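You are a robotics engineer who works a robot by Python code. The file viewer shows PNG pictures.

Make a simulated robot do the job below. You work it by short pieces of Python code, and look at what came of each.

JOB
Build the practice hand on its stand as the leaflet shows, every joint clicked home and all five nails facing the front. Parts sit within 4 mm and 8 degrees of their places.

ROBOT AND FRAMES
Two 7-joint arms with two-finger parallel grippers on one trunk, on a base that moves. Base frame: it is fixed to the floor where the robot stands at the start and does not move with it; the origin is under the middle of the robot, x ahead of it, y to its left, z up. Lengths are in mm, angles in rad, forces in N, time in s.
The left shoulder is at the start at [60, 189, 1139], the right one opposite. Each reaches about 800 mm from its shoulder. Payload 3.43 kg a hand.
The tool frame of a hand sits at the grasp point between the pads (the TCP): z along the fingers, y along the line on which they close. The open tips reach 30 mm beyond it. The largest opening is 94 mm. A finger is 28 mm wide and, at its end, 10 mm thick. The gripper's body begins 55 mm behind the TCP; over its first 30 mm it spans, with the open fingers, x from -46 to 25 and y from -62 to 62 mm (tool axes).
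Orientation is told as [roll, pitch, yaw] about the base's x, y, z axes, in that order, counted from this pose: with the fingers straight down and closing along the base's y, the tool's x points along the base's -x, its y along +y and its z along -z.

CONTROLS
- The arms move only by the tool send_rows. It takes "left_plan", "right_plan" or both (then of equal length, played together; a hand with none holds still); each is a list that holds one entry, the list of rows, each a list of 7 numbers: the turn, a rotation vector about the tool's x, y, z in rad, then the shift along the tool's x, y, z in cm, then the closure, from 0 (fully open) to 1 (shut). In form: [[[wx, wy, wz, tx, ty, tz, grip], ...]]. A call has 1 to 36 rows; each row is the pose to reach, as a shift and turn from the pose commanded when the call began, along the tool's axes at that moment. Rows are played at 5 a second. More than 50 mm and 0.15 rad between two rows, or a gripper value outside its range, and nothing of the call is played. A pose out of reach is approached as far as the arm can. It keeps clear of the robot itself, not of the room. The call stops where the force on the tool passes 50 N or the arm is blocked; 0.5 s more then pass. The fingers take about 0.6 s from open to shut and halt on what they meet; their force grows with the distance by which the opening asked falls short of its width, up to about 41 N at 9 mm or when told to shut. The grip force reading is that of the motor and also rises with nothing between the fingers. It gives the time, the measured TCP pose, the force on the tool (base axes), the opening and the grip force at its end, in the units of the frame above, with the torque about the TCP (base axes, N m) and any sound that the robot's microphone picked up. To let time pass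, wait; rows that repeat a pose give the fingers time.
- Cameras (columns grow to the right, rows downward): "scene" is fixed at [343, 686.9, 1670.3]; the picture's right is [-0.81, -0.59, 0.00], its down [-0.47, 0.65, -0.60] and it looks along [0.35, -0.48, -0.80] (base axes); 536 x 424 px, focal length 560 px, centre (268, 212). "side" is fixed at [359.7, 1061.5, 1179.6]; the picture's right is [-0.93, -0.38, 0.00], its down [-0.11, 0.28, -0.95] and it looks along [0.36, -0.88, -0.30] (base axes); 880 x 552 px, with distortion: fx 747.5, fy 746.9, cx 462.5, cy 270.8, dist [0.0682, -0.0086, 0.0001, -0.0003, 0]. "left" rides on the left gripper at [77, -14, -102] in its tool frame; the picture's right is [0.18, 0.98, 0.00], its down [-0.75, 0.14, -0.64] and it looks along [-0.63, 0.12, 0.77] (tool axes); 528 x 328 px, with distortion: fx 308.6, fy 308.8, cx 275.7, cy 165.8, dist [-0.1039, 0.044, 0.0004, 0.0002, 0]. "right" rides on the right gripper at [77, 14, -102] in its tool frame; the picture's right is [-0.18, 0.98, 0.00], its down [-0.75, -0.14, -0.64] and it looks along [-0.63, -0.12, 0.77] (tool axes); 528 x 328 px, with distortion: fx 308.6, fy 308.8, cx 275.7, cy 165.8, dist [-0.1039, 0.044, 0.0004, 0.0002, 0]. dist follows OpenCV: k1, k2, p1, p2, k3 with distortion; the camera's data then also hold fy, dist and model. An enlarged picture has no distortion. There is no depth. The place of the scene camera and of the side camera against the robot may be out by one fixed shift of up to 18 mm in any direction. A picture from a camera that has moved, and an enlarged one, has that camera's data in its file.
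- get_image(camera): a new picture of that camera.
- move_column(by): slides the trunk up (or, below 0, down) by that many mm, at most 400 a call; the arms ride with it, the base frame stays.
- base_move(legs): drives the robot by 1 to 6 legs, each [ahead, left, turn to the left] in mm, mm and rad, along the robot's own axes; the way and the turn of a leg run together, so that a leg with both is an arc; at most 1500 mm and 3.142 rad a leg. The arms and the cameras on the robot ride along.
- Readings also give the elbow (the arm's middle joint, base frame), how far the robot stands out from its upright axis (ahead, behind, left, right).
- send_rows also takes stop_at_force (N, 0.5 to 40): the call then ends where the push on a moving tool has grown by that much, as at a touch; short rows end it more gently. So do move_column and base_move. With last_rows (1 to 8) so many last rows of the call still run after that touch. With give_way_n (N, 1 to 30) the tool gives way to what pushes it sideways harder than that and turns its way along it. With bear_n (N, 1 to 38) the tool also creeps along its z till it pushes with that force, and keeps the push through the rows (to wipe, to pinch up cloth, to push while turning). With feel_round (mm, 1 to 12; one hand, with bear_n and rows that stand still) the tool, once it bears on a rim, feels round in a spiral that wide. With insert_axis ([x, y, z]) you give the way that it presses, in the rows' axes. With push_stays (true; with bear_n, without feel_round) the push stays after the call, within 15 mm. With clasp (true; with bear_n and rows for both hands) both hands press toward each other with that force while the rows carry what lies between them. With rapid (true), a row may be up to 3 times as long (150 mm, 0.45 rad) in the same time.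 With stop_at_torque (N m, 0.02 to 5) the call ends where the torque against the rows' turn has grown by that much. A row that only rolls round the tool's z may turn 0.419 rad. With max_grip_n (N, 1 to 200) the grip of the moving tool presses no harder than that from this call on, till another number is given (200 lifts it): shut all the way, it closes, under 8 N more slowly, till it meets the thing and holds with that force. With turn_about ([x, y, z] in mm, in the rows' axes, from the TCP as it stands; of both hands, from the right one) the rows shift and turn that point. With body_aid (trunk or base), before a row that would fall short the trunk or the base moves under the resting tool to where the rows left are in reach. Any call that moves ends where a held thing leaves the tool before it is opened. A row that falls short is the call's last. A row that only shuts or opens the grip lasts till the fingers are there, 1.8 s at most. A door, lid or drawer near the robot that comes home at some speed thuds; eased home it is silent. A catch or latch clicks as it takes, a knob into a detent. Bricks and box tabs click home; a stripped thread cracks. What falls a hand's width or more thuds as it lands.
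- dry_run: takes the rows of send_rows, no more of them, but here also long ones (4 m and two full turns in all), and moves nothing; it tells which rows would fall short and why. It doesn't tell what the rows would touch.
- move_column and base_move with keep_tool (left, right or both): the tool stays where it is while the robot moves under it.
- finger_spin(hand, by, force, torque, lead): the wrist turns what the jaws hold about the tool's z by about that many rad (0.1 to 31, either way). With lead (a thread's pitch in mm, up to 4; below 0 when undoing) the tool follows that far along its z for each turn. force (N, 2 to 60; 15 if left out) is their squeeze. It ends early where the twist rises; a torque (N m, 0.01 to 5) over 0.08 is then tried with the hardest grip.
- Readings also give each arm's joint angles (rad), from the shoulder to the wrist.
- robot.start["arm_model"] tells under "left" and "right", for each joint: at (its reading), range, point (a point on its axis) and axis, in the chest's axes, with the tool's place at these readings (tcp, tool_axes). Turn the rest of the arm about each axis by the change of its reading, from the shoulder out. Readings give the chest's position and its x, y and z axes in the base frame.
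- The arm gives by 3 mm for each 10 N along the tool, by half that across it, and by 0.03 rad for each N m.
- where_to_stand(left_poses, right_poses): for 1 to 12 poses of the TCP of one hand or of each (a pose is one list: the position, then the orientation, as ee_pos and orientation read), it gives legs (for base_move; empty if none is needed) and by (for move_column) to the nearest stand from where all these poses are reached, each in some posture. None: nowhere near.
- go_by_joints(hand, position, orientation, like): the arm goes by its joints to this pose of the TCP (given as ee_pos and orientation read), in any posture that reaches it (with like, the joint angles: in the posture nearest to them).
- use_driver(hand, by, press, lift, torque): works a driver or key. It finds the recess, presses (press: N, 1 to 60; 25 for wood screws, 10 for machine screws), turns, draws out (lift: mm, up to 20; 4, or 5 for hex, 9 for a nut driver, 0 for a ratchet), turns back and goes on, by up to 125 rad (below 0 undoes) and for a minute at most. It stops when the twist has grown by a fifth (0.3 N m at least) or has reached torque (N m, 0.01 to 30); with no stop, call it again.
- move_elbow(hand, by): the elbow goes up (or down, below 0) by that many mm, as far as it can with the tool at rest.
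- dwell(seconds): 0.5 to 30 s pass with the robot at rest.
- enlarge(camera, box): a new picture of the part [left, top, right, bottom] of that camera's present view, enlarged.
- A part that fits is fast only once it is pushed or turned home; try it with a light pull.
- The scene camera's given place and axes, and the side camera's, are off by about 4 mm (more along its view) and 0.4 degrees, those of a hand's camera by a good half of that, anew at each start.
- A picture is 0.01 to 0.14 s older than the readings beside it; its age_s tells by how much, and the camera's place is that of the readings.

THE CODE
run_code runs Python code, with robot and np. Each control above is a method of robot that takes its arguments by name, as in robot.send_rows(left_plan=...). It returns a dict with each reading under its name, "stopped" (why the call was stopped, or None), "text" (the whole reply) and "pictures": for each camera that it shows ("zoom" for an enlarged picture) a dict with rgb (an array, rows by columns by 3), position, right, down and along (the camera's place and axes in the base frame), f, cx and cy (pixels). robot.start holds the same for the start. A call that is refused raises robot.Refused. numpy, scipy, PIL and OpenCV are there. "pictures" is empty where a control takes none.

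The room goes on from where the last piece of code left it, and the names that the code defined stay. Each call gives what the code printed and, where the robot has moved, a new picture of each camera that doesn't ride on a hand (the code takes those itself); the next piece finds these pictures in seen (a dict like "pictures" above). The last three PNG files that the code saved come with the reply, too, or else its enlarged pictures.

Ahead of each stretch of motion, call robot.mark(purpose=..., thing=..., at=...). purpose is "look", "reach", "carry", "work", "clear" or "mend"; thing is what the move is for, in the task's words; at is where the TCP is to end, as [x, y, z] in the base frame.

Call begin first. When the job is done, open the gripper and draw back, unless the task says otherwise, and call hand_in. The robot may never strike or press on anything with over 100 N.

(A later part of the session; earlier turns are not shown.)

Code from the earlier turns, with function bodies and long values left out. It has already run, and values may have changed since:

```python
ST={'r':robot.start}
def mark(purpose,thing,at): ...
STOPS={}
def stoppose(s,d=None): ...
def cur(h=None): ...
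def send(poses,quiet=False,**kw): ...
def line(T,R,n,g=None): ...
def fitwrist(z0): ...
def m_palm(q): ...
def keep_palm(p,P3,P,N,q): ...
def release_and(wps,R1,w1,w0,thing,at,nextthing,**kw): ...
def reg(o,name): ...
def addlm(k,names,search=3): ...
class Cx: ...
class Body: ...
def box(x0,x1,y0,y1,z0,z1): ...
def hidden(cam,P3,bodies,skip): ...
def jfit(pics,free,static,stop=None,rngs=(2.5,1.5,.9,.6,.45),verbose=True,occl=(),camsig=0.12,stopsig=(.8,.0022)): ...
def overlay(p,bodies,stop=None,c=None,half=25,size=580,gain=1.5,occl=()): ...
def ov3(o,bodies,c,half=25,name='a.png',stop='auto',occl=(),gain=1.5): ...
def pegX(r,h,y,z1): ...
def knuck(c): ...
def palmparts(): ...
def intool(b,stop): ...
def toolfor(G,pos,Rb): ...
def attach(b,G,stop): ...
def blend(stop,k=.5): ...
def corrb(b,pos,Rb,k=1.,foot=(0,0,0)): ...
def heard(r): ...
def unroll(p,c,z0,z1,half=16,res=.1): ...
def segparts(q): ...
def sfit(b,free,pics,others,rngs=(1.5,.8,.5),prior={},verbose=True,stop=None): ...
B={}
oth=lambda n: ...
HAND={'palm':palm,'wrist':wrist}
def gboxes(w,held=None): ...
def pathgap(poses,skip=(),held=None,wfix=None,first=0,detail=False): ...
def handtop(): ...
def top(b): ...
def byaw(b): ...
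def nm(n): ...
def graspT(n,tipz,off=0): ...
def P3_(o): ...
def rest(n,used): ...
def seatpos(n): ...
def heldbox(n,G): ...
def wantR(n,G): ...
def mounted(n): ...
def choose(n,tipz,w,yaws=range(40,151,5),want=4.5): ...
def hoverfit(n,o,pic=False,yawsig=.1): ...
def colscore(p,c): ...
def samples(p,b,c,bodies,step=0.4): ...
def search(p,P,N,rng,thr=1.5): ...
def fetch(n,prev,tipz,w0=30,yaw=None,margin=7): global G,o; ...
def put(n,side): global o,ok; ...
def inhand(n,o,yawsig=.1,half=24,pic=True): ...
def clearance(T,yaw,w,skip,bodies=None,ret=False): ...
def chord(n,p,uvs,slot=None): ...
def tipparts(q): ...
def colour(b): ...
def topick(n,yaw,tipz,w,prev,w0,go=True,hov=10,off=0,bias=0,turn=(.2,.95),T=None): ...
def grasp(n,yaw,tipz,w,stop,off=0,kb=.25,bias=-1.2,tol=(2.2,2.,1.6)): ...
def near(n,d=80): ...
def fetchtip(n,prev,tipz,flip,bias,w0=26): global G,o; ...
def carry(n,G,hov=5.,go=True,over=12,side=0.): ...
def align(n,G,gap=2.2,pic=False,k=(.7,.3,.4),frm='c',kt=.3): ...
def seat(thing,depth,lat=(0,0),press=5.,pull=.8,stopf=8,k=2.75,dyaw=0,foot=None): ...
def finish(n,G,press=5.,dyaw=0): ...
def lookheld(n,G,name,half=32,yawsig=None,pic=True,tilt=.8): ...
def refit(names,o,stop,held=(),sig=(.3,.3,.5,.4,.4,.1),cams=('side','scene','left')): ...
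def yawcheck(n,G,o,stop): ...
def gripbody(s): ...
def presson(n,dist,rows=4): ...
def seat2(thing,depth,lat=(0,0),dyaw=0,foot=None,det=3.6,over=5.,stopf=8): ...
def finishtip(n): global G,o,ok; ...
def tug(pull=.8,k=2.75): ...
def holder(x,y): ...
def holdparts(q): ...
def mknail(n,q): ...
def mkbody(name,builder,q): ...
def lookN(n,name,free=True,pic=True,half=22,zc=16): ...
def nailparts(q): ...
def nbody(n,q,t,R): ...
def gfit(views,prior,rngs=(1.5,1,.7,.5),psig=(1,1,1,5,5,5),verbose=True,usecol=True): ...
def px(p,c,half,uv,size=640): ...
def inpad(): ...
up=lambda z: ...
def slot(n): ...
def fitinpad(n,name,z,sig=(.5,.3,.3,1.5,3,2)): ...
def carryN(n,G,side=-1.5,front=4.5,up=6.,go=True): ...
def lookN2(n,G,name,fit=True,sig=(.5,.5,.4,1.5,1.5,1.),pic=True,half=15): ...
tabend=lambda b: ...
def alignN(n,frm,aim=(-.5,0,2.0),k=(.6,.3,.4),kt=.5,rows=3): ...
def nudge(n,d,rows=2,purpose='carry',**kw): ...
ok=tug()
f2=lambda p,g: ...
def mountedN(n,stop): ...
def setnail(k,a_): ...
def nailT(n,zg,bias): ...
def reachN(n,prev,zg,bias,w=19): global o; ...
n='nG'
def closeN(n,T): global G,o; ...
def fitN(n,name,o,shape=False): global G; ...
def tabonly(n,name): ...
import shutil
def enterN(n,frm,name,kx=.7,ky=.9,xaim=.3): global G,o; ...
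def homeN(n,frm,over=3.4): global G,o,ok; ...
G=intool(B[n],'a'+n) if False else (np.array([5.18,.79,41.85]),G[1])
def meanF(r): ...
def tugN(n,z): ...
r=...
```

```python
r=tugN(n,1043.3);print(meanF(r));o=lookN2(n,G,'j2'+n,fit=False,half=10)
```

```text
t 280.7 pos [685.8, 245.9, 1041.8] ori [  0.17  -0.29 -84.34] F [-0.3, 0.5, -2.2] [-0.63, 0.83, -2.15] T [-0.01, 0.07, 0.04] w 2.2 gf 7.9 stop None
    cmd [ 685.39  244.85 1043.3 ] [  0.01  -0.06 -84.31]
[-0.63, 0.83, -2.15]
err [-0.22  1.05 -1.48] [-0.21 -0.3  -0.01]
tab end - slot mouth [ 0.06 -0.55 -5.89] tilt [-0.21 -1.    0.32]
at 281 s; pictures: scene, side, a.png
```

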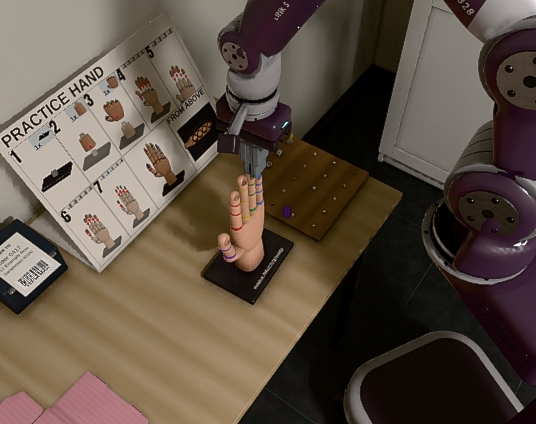

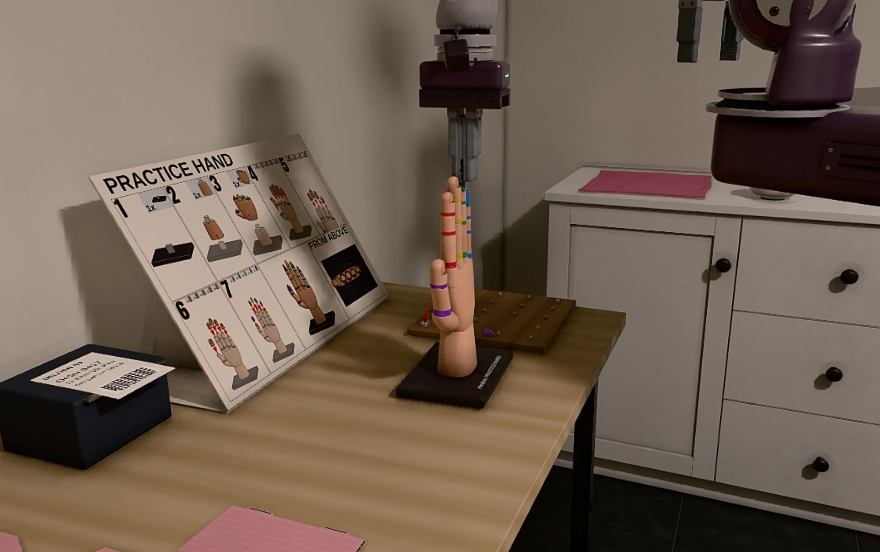

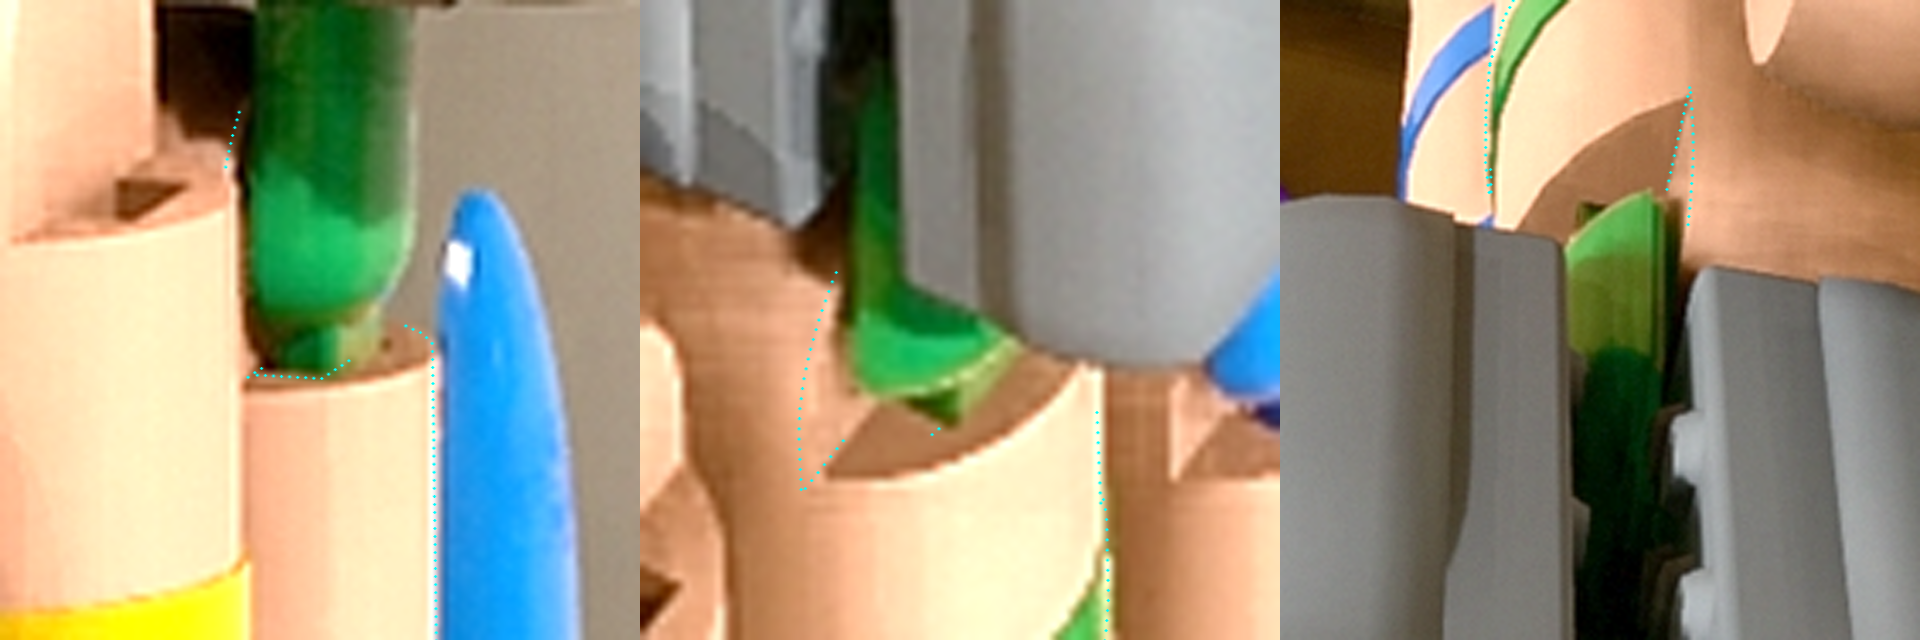

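```python
def mountedN(n,stop):
    b=B.pop(n);f,Rs=slot(n);q=dict(b.q,L=22.8);b=nbody(n,q,f+[0,0,1.8],Rs.copy());HAND[n]=b
    for c in b.parts: c.use=False
    t,R=stoppose(STOPS[stop]);tc,Rc=cur();ST['cmd']=(tc+.4*(t-tc),Rc)
mountedN('nG','j2nG');n='nY';T=reachN(n,'nG',819.7,0.5,w=21)
```

```text
gaps 3.0nG 3.5nG 15.4nG 30.5nG 44.7nB 60.4nB 72.3nG 72.3nG 77.2nB 87.2nB 93.1nY 68.1nY 45.3nY 25.9nY 13.7nY 8.9nY
16 rows, gap 3.0
t 281.3 pos [685.7, 244.5, 1043.2] ori [  0.17  -0.29 -84.34] F [0.0, -0.1, -0.4] [0.08, 0.5, -0.92] T [0.04, 0.0, -0.04] w 10.3 gf 0.1 stop None
    cmd [ 685.3   245.27 1042.71] [  0.01  -0.06 -84.31]
t 284.9 pos [796.0, -29.1, 837.1] ori [  0.06  -0.23 -87.83] F [0.0, -0.3, 0.4]  T [0.0, 0.01, 0.03] w 21.7 gf 0.2 stop None
    cmd [797.25 -28.51 836.55] [  0.    0.  -88.2]
nY at [797.24 -28.03 778.51] tilt(rx,ry) [  0.01 -13.89] yaw 0.94 sd [0.09 0.23 0.14] [1.58 0.45 0.66]
tool [796.82 -30.32 836.95] [  0.14  -0.27 -87.89] d [ 0.41 -0.44 -0.04] sd [0.16 0.19 0.36]
  left:hnP(79,0.04) left:hnY(188,0.06) left:nY(126,0.18) left:pegs(44,0.39) scene:hnG(95,0.11) scene:hnP(97,0.17) scene:hnY(83,0.16) scene:nY(74,0.18) scene:pegs(105,0.15) camoff [-0.02  0.01  0.01 -0.01 -0.56 -0.27]
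nail across the pads -5.475618124940756 1.0352982287300418
err [-0.43 -1.81  0.4 ] [-0.26 -0.15  0.31]
t 286.2 pos [797.8, -28.9, 821.2] ori [  0.    -0.23 -88.46] F [0.1, 0.4, -0.5]  T [-0.04, 0.03, 0.0] w 21.7 gf 0.0 stop None
    cmd [797.25 -28.51 819.7 ] [  0.    0.  -88.2]
tool [797.42 -28.99 820.94] [  0.05  -0.24 -88.47] d [-0.14 -0.56 -0.4 ] sd [0.14 0.15 0.26]
  left:hnP(115,0.04) left:hnY(185,0.07) left:pegs(44,0.23) scene:hnG(91,0.10) scene:hnP(96,0.18) scene:hnY(62,0.25) scene:pegs(106,0.17) camoff [ 0.02 -0.03 -0.02  0.02 -0.51 -0.23]
wanted [797.25 -28.51 819.7 ] off by [ 0.17 -0.48  1.24]
at 286 s; pictures: scene, side, a.png
```

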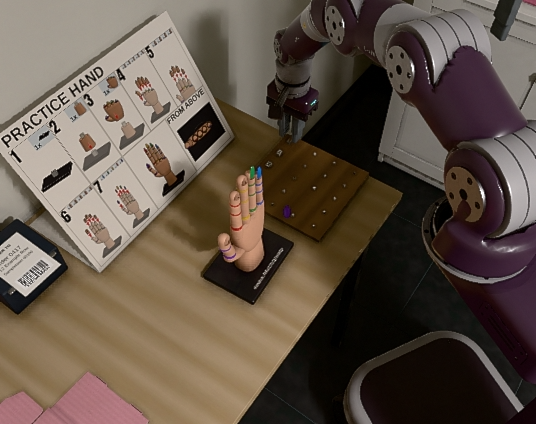

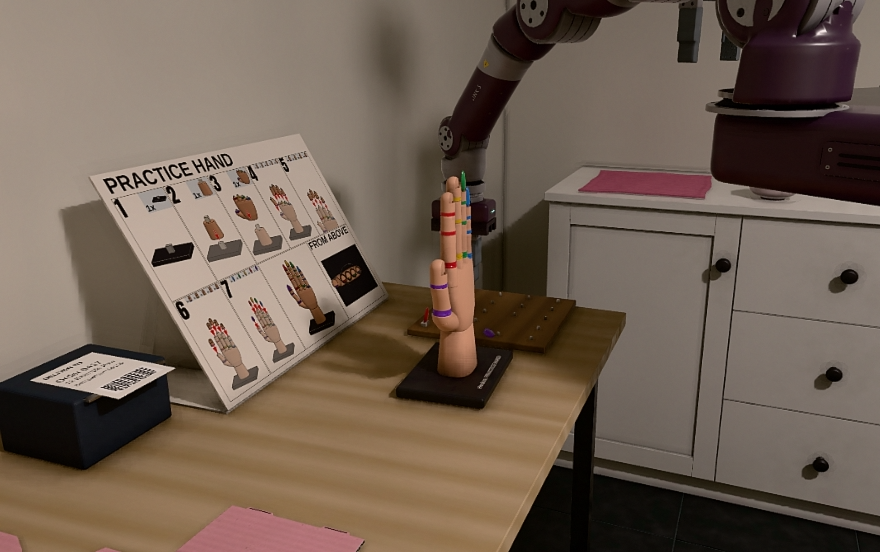

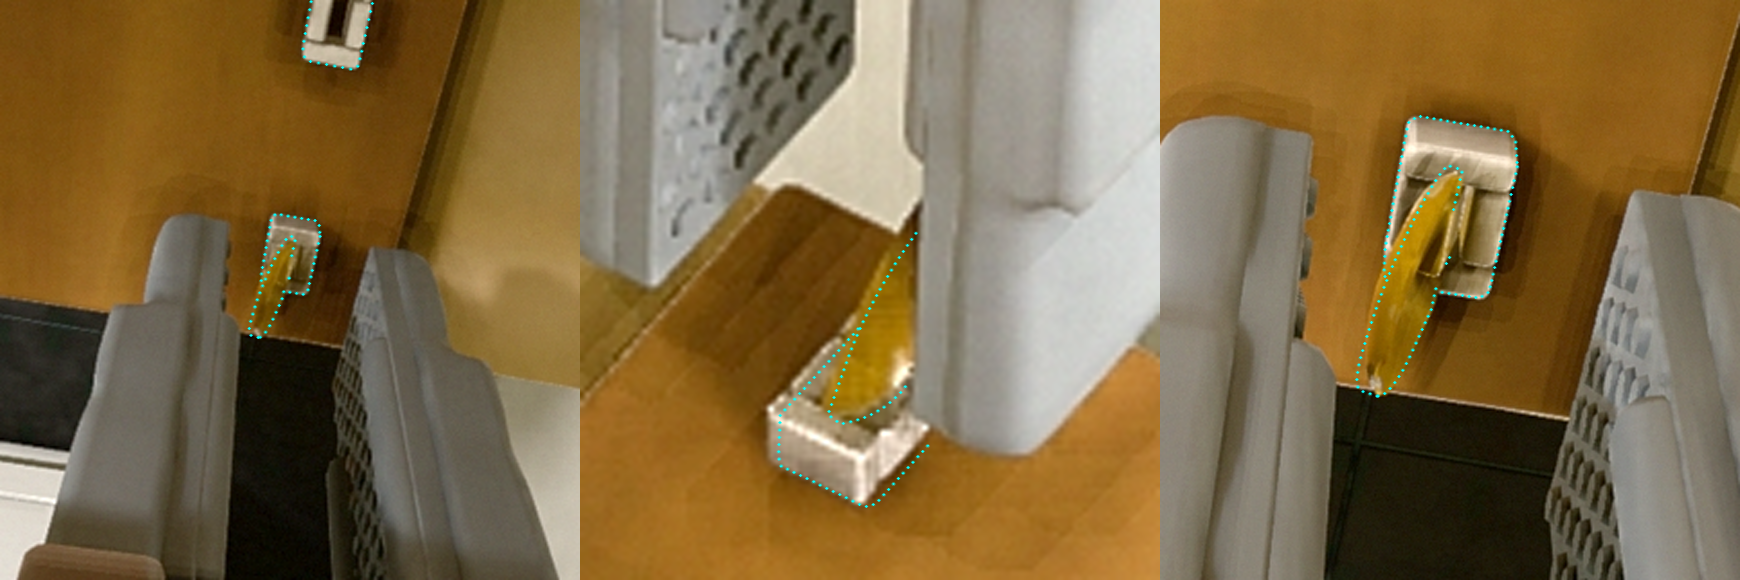

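```python
closeN(n,T+[-.2,0,-.2])
```

```text
t 287.7 pos [797.0, -27.7, 819.7] ori [ -0.23  -0.17 -88.52] F [0.4, -1.9, 0.0] [-0.16, -0.78, -0.24] T [-0.02, 0.03, 0.01] w 2.4 gf 6.2 stop None
    cmd [796.95 -28.22 818.54] [  0.    0.  -88.2]
tool [797.74 -28.61 819.59] [ -0.11  -0.24 -88.52] d [ 0.67 -0.99  0.03] sd [0.15 0.15 0.25]
  left:hnP(115,0.07) left:hnY(47,0.04) left:pegs(43,0.09) scene:hnG(96,0.17) scene:hnP(93,0.18) scene:hnY(55,0.21) scene:pegs(105,0.20) camoff [ 0.02 -0.05 -0.03  0.03 -0.55 -0.21]
in tool [ 0.8   0.4  41.08]
err [ 0.79 -0.4   1.05] [-0.24  0.11 -0.32]
at 288 s; pictures: scene, side, a.png
```

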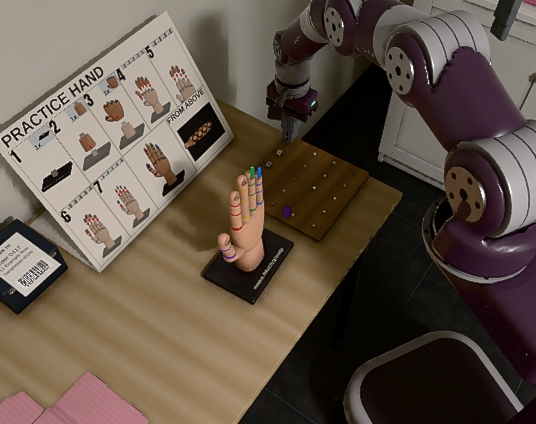

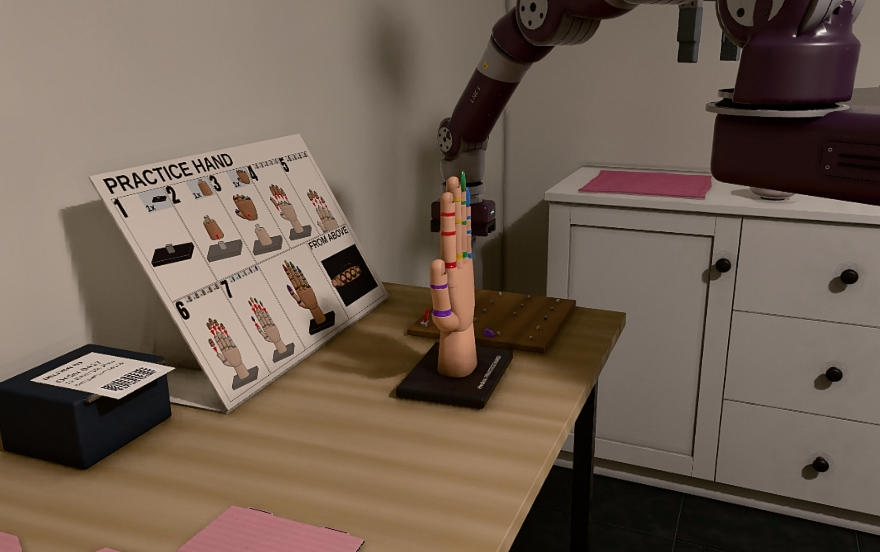

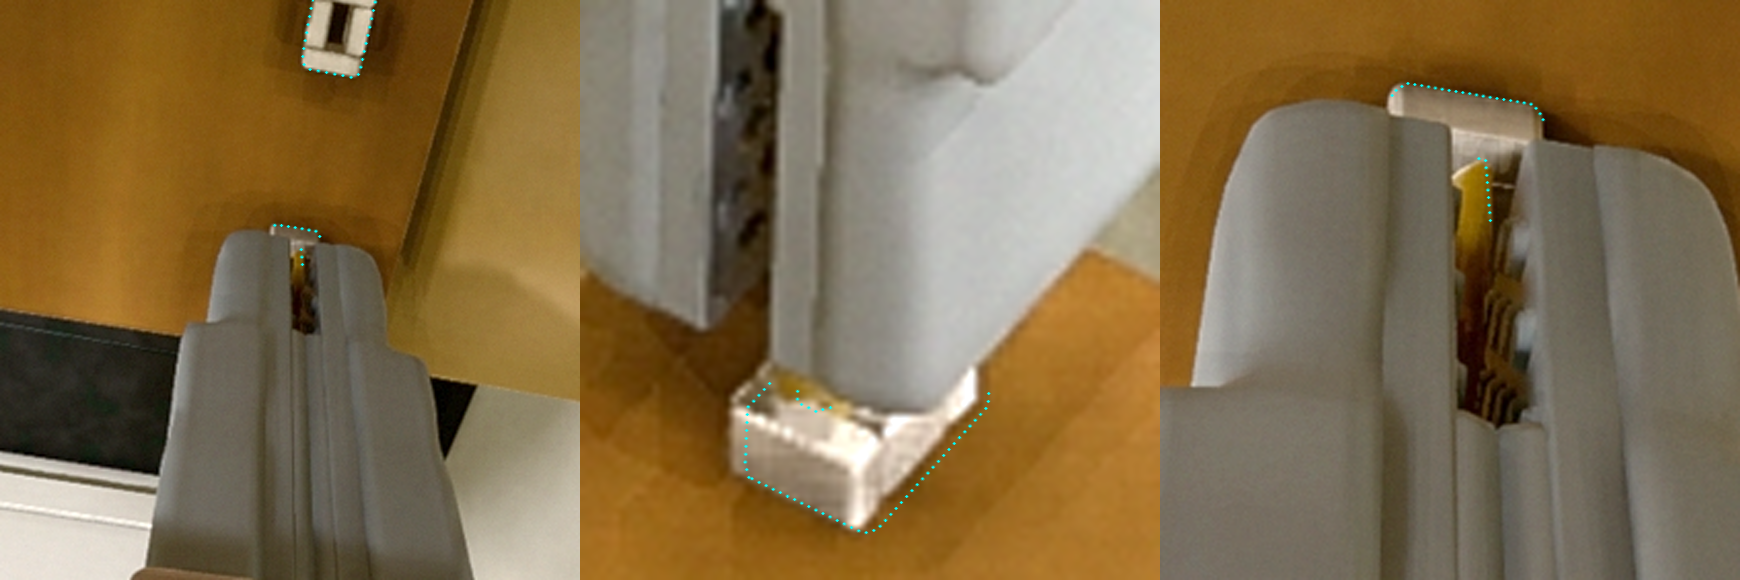

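```python
o=carryN(n,G,side=0.5)
if o: tabonly(n,'c'+n);G=intool(B[n],'c'+n);G=(G[0]+[0,0,.4],G[1]);fitN(n,'c'+n,o)
```

```text
gaps 116.2nR 122.7nR 136.1nR 149.3nR 139.1tB 117.3tB 98.1nB 85.7nB 82.1nG 80.4nG 79.4nB 62.6nB 46.7nB 32.4nG 14.1nG 12.9nG 11.1tY 4.8tY 4.5tY
19 4.5
t 291.9 pos [677.4, 273.3, 1060.9] ori [ -0.17  -0.34 -84.86] F [-0.1, -0.3, 0.5]  T [0.01, -0.03, 0.02] w 2.4 gf 5.7 stop None
    cmd [ 678.25  272.88 1061.91] [ -0.12  -0.24 -84.99]
err [-1.37  0.73 -1.51] [-0.06 -0.04  0.11]
tab end - slot mouth [-5.76  1.31  4.64] tilt [-0.06 -0.04  0.11]
nY at [ 677.2   274.4  1018.92] tilt(rx,ry) [-0.12 -0.91] yaw 5.16 sd [0.16 0.24 0.31] [1.17 1.12 0.7 ]
  left:nY(5,0.21) scene:nY(15,0.12) side:nY(13,0.07) camoff [ 0.  0. -0. -0.  0. -0.]
in tool [ 0.87  0.54 41.8 ] tab end - slot mouth [-5.82  1.47  4.54] tilt [-0.2  -0.9  -0.14]
at 292 s; pictures: scene, side, a.png
```

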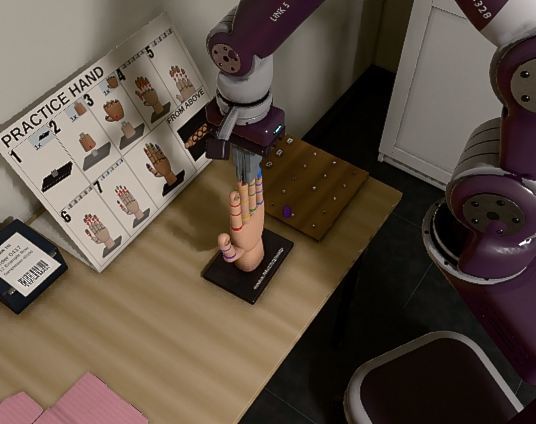

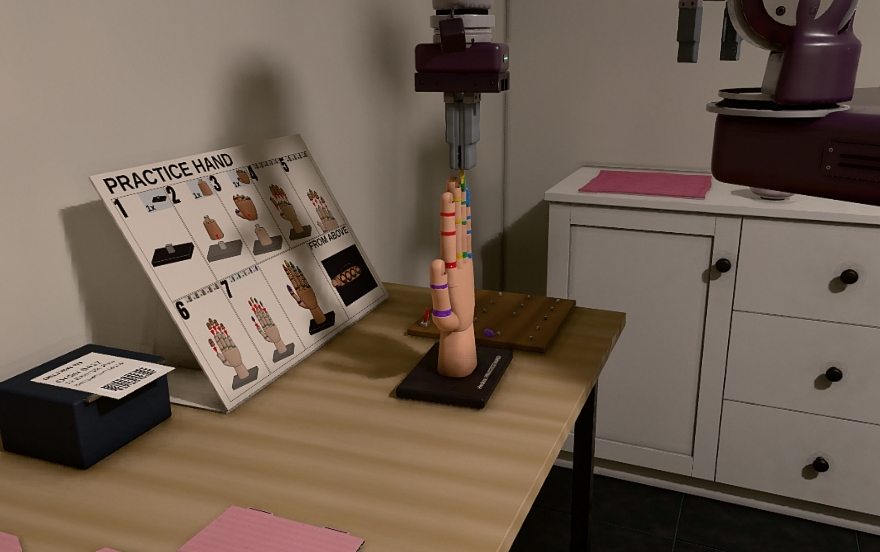

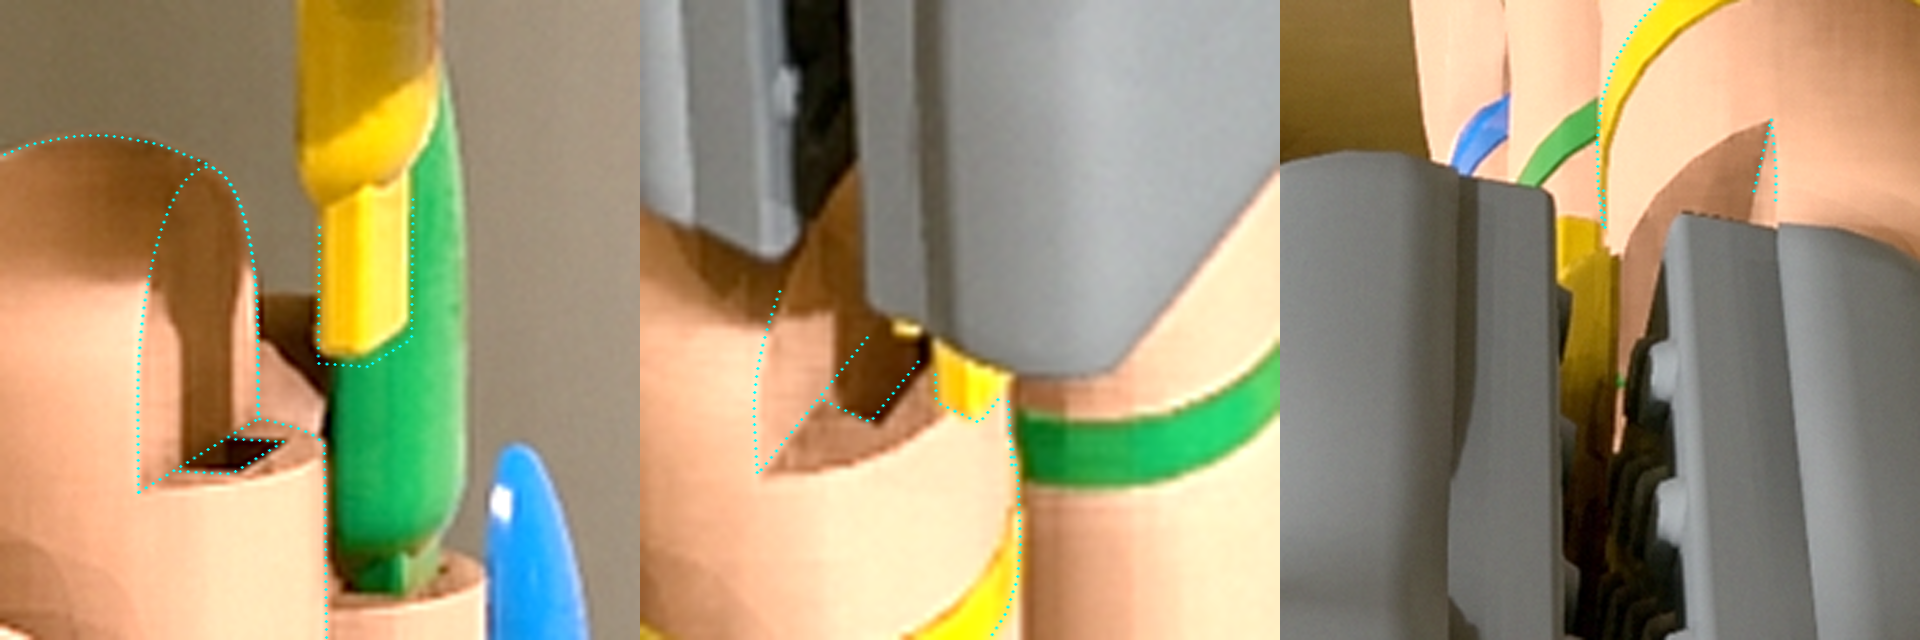

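```python
B[n].parts[1].col=None;fitN(n,'c'+n,o);shutil.copy('a.png','b.png')
alignN(n,'c'+n,aim=(0.1,-.2,2.2),k=(.3,0,.4),kt=0);o=lookN2(n,G,'a'+n,sig=(.15,.15,.15,.3,.3,.3),half=10)
```

```text
nY at [ 677.23  274.59 1019.25] tilt(rx,ry) [ 0.19 -1.14] yaw 5.28 sd [0.13 0.19 0.15] [1.13 1.08 0.65]
  left:nY(9,0.15) scene:nY(22,0.17) side:nY(36,0.11) camoff [ 0. -0.  0. -0.  0. -0.]
in tool [ 1.06  0.58 41.47] tab end - slot mouth [-5.75  1.69  4.86] tilt [ 0.09 -1.15 -0.01]
t 292.7 pos [681.9, 273.6, 1058.5] ori [ -0.06  -0.34 -84.86] F [0.5, -0.6, -0.1]  T [0.01, 0.0, 0.06] w 2.4 gf 6.5 stop None
    cmd [ 683.8   271.53 1058.77] [ -0.12  -0.24 -84.99]
nY at [ 683.25  274.15 1017.17] tilt(rx,ry) [ 0.17 -1.13] yaw 5.33 sd [0.08 0.12 0.13] [0.3  0.3  0.29]
tool [ 682.59  273.4  1059.08] [ -0.    -0.33 -84.81] d [ 0.27  0.07 -0.12] sd [0.14 0.19 0.39]
  left:mG(16,0.04) left:mR(64,0.12) left:mY(75,0.21) left:nY(2,0.01) left:pB(9,0.18) left:pG(51,0.08) left:pR(49,0.27) left:pY(49,0.24) left:palm(172,0.14) left:tR(248,0.17) left:tY(164,0.09) scene:mB(64,0.03) scene:mG(69,0.04) scene:mR(60,0.07) scene:mY(84,0.08) scene:nY(11,0.15) scene:pB(61,0.09) scene:pG(73,0.05) scene:pR(11,0.15) scene:pY(56,0.04) scene:palm(102,0.07) scene:tB(112,0.05) scene:tG(78,0.12) scene:tR(247,0.14) scene:tY(144,0.08) side:mB(14,0.06) side:mG(56,0.08) side:mR(44,0.09) side:mY(72,0.04) side:nY(31,0.04) side:pY(3,0.07) side:tB(68,0.04) side:tG(66,0.10) side:tR(274,0.10) side:tY(178,0.05) camoff [ 0.05  0.01  0.1   0.04 -0.03  0.    0.02 -0.01]
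in tool [ 0.94  0.72 41.9 ] was [ 1.06  0.58 41.47]
err [-1.21  1.86  0.3 ] [-0.08 -0.13  0.18]
tab end - slot mouth [0.2  0.7  2.79] tilt [ 0.06 -1.14  0.03]
at 293 s; pictures: scene, side, b.png, a.png
```

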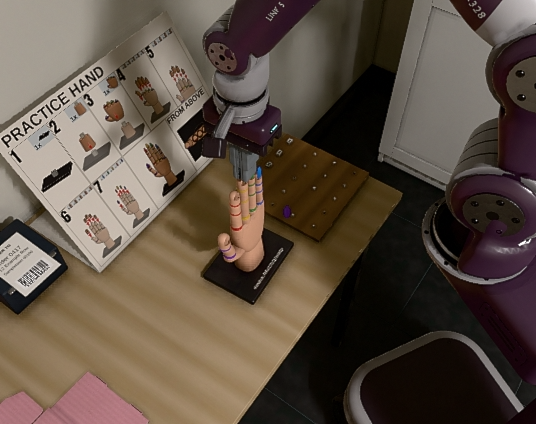

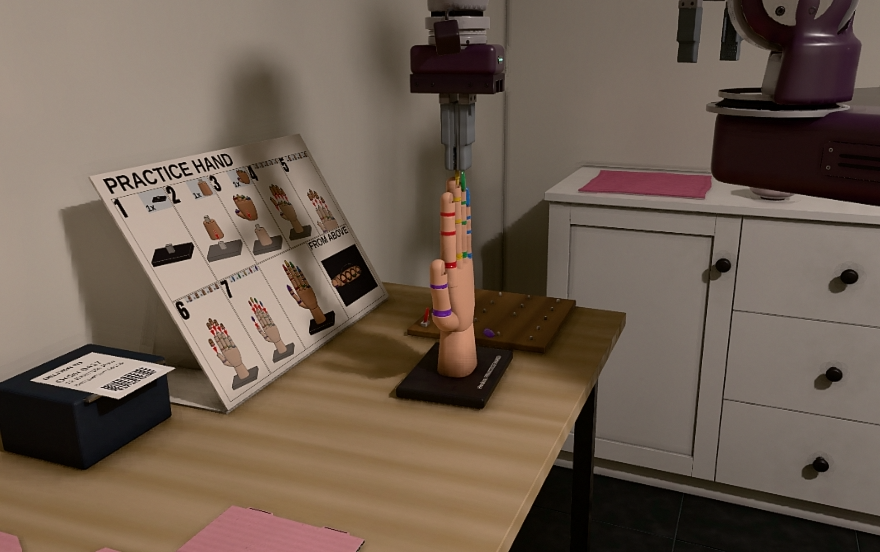

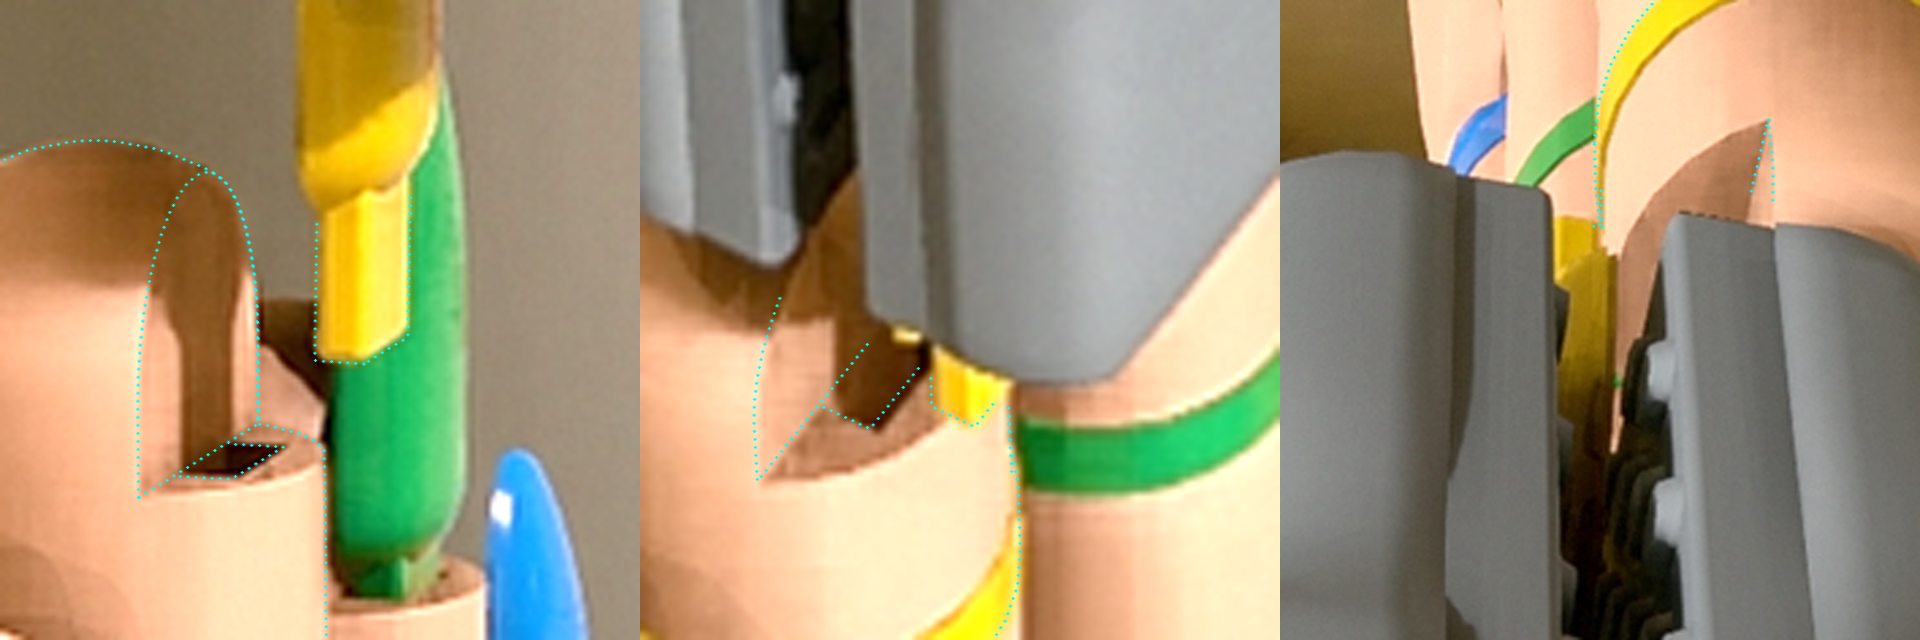

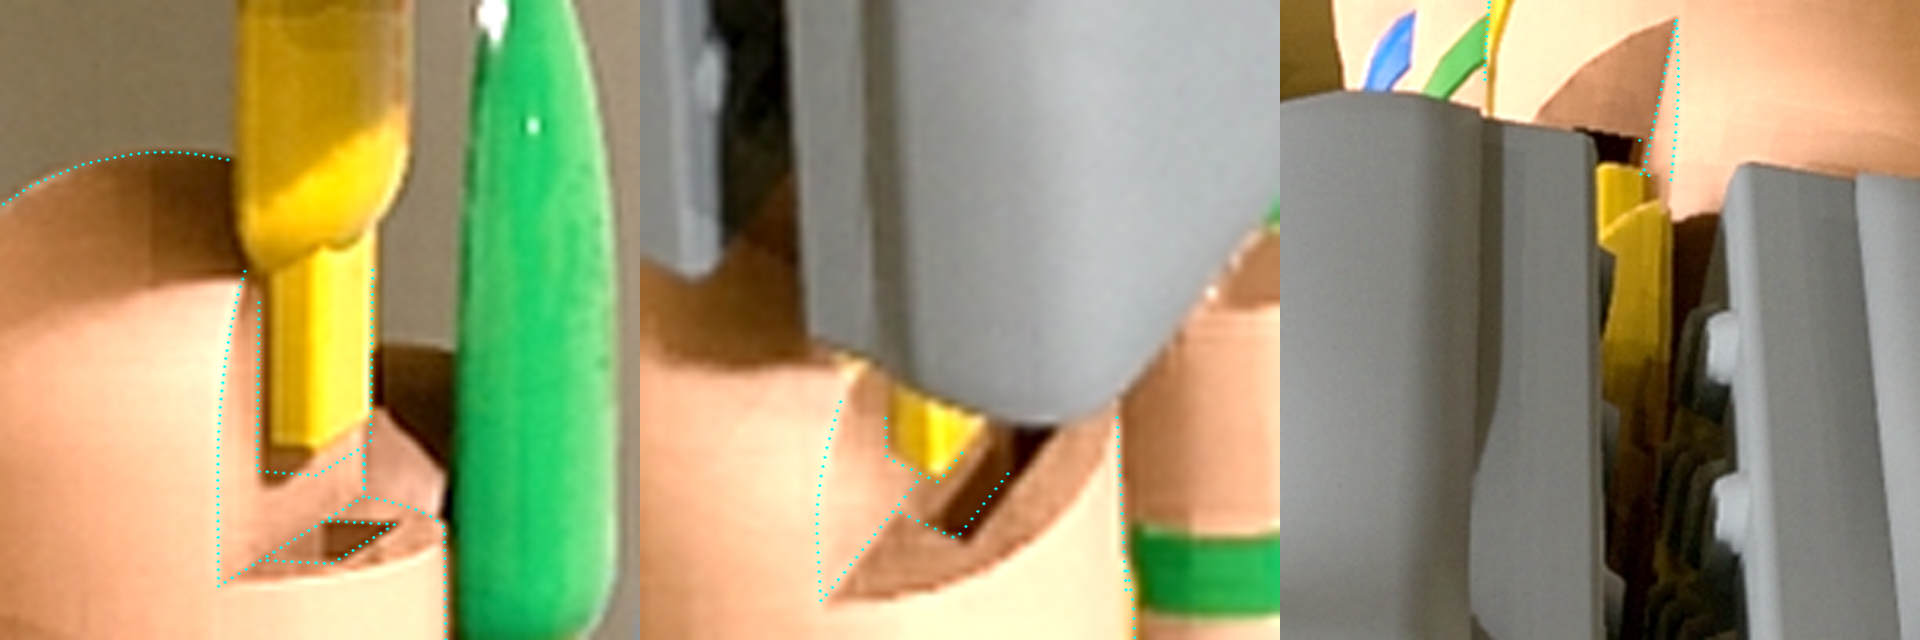

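```python
b=B[n];b.parts[1].col=('Y',1);b.t=b.t+[0,.25,.8];st=[x for k,x in HAND.items() if k!='wrist']
jfit([o['side'],o['scene'],o['zoom']],[(b,[.3,.3,.3,.2,.2,.2])],[],None,occl=st,rngs=(.5,.4,.3),camsig=.03);f,Rs=slot(n);e=Rs.T@(tabend(b)-f);print(e,intool(b,'a'+n)[0])
if abs(e[1]-1)<.4 and abs(e[2]-3.6)<.35: r=enterN(n,'a'+n,'e'+n,ky=.8,xaim=.35)
```

```text
nY at [ 683.06  274.45 1017.97] tilt(rx,ry) [ 0.17 -1.13] yaw 5.35 sd [0.1  0.15 0.15] [0.2 0.2 0.2]
  left:nY(9,0.20) scene:nY(15,0.09) side:nY(35,0.03) camoff [ 0. -0.  0.  0.  0. -0.]
[0.05 1.01 3.58] [ 1.25  0.57 41.1 ]
t 293.9 pos [682.3, 272.2, 1055.3] ori [ -0.17  -0.34 -84.86] F [-1.1, 0.5, 0.2]  T [-0.02, 0.04, -0.04] w 2.3 gf 5.9 stop None
    cmd [ 684.08  270.75 1053.89] [ -0.12  -0.24 -84.99]
nY at [ 683.94  273.39 1013.19] tilt(rx,ry) [ 0.17 -1.04] yaw 5.35 sd [0.1  0.14 0.15] [0.3 0.3 0.3]
tool [ 683.22  272.43 1054.76] [  0.01  -0.34 -84.79] d [ 0.38  0.65 -0.32] sd [0.14 0.2  0.4 ]
  left:mG(11,0.15) left:mR(65,0.11) left:mY(70,0.22) left:pB(4,0.41) left:pG(46,0.16) left:pR(56,0.29) left:pY(47,0.28) left:palm(173,0.15) left:tR(244,0.15) left:tY(155,0.14) scene:mB(64,0.03) scene:mG(69,0.04) scene:mR(61,0.09) scene:mY(85,0.16) scene:pB(60,0.14) scene:pG(72,0.03) scene:pR(11,0.14) scene:pY(54,0.03) scene:palm(98,0.09) scene:tB(113,0.05) scene:tG(80,0.13) scene:tR(259,0.14) scene:tY(127,0.19) side:mB(14,0.01) side:mG(56,0.05) side:mR(45,0.04) side:mY(71,0.11) side:nY(10,0.03) side:pY(3,0.08) side:tB(66,0.09) side:tG(66,0.11) side:tR(277,0.11) side:tY(175,0.15) camoff [-0.2   0.   -0.08 -0.02 -0.08 -0.01  0.06  0.02]
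in tool [ 1.13  0.8  41.56] was [ 1.25  0.57 41.1 ]
err [-0.86  1.68  0.87] [-0.09 -0.14  0.2 ]
tab end - slot mouth [ 0.82 -0.13 -1.19] tilt [ 0.07 -1.05  0.05]
at 294 s; pictures: scene, side, a.png
```

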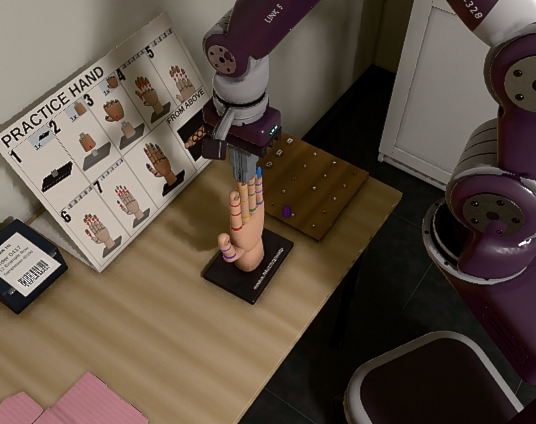

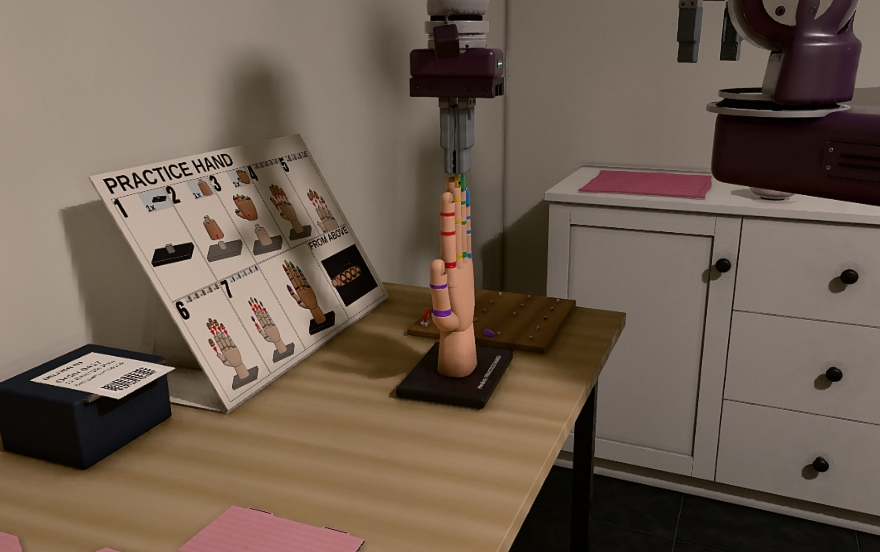

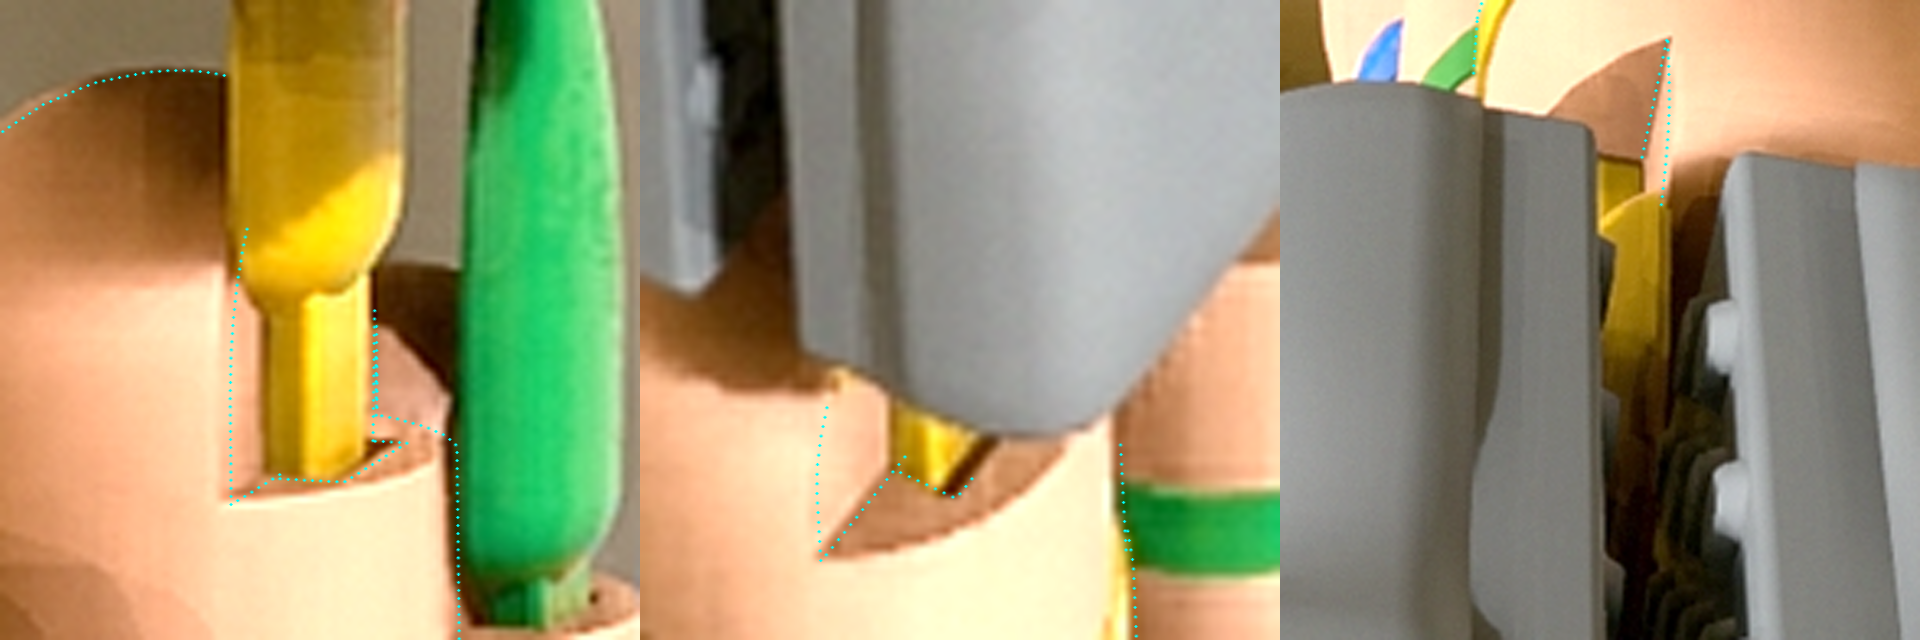

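```python
def homeN(n,d,over=3.0,lat=(0,0)):
    global o,G,ok
    t,R=cur();f,Rs=slot(n);mark('work',nm(n),t-[0,0,d]);t=t+Rs@[lat[0],lat[1],0];ok=False
    r=send([(t-[0,0,u],R,1.0) for u in list(np.linspace(0,d+over,6)[1:])+[d+over]],stop_at_force=12)
    if heard(r):
        F=meanF(r)[2];r=tugN(n,cur()[0][2]+(F+1.3)/2.35);ok=meanF(r)[2]<-.7 and not heard(r);print('pull',meanF(r),ok)
    o=lookN2(n,G,'i'+n,fit=False,half=11)
homeN(n,4.6,lat=(-.2,0))
```

```text
t 295.3 pos [681.8, 272.0, 1050.1] ori [ -0.06  -0.11 -84.86] F [-2.2, 1.5, 8.5]  T [0.03, 0.06, 0.04] w 2.5 gf 7.2 stop None
    ['heard: snap']
    cmd [ 683.89  270.73 1046.29] [ -0.12  -0.24 -84.99]
t 296.3 pos [681.6, 272.2, 1050.1] ori [ -0.17  -0.23 -84.86] F [-0.2, -0.1, 0.6] [0.04, -0.23, -0.03] T [-0.04, 0.01, 0.01] w 2.4 gf 6.8 stop None
    cmd [ 683.89  270.73 1050.46] [ -0.12  -0.24 -84.99]
pull [0.04, -0.23, -0.03] False
err [-1.04  0.33 -0.97] [-0.04 -0.08  0.15]
tab end - slot mouth [ 0.06 -1.31 -6.  ] tilt [ 0.11 -1.1   0.02]
at 296 s; pictures: scene, side, a.png
```

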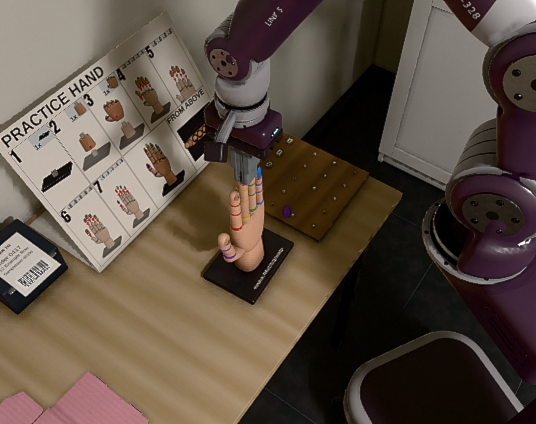

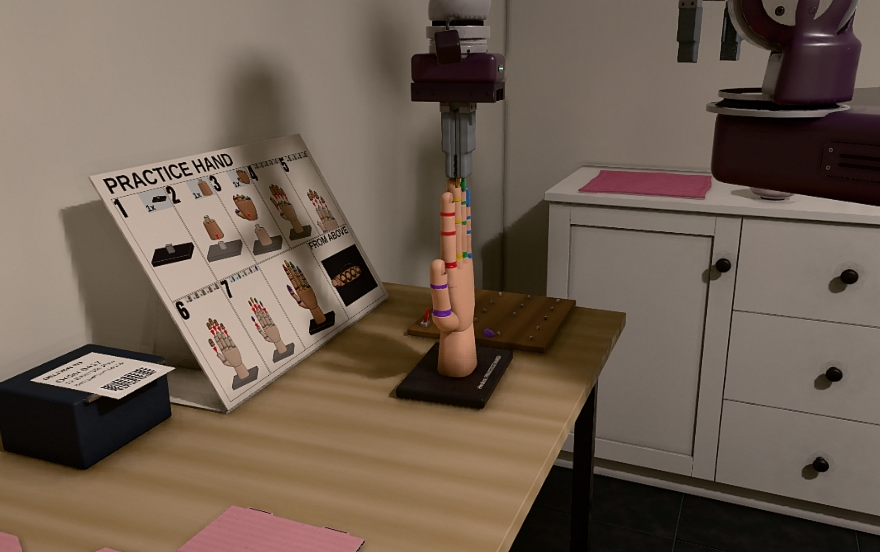

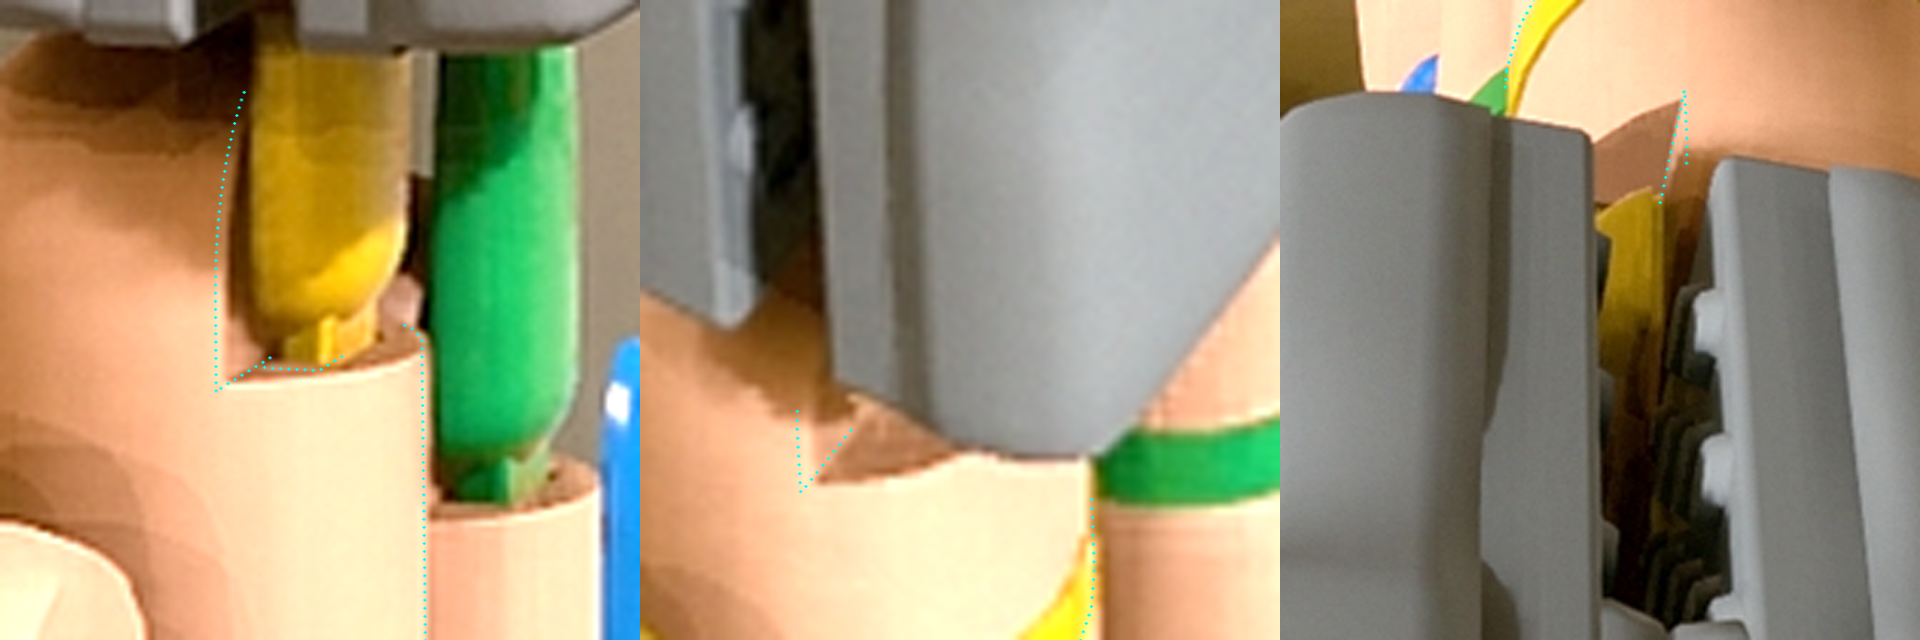

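```python
t,R=cur();mark('work',nm(n),t+[0,0,.6]);r=send([(t+[0,0,.6],R,1.0)]*3);print(meanF(r),heard(r))
o=lookN2(n,G,'j'+n,fit=False,half=11)
```

```text
t 297.0 pos [681.8, 272.1, 1050.1] ori [ -0.23  -0.29 -84.74] F [-0.4, -0.6, -3.1] [0.05, 0.5, -2.62] T [-0.02, 0.02, -0.01] w 2.4 gf 6.8 stop None
    cmd [ 683.89  270.73 1051.06] [ -0.12  -0.24 -84.99]
[0.05, 0.5, -2.62] []
err [-0.83  0.32 -1.51] [-0.07 -0.04  0.2 ]
tab end - slot mouth [ 0.23 -1.35 -5.94] tilt [ 0.09 -1.06  0.08]
at 297 s; pictures: scene, side, a.png
```

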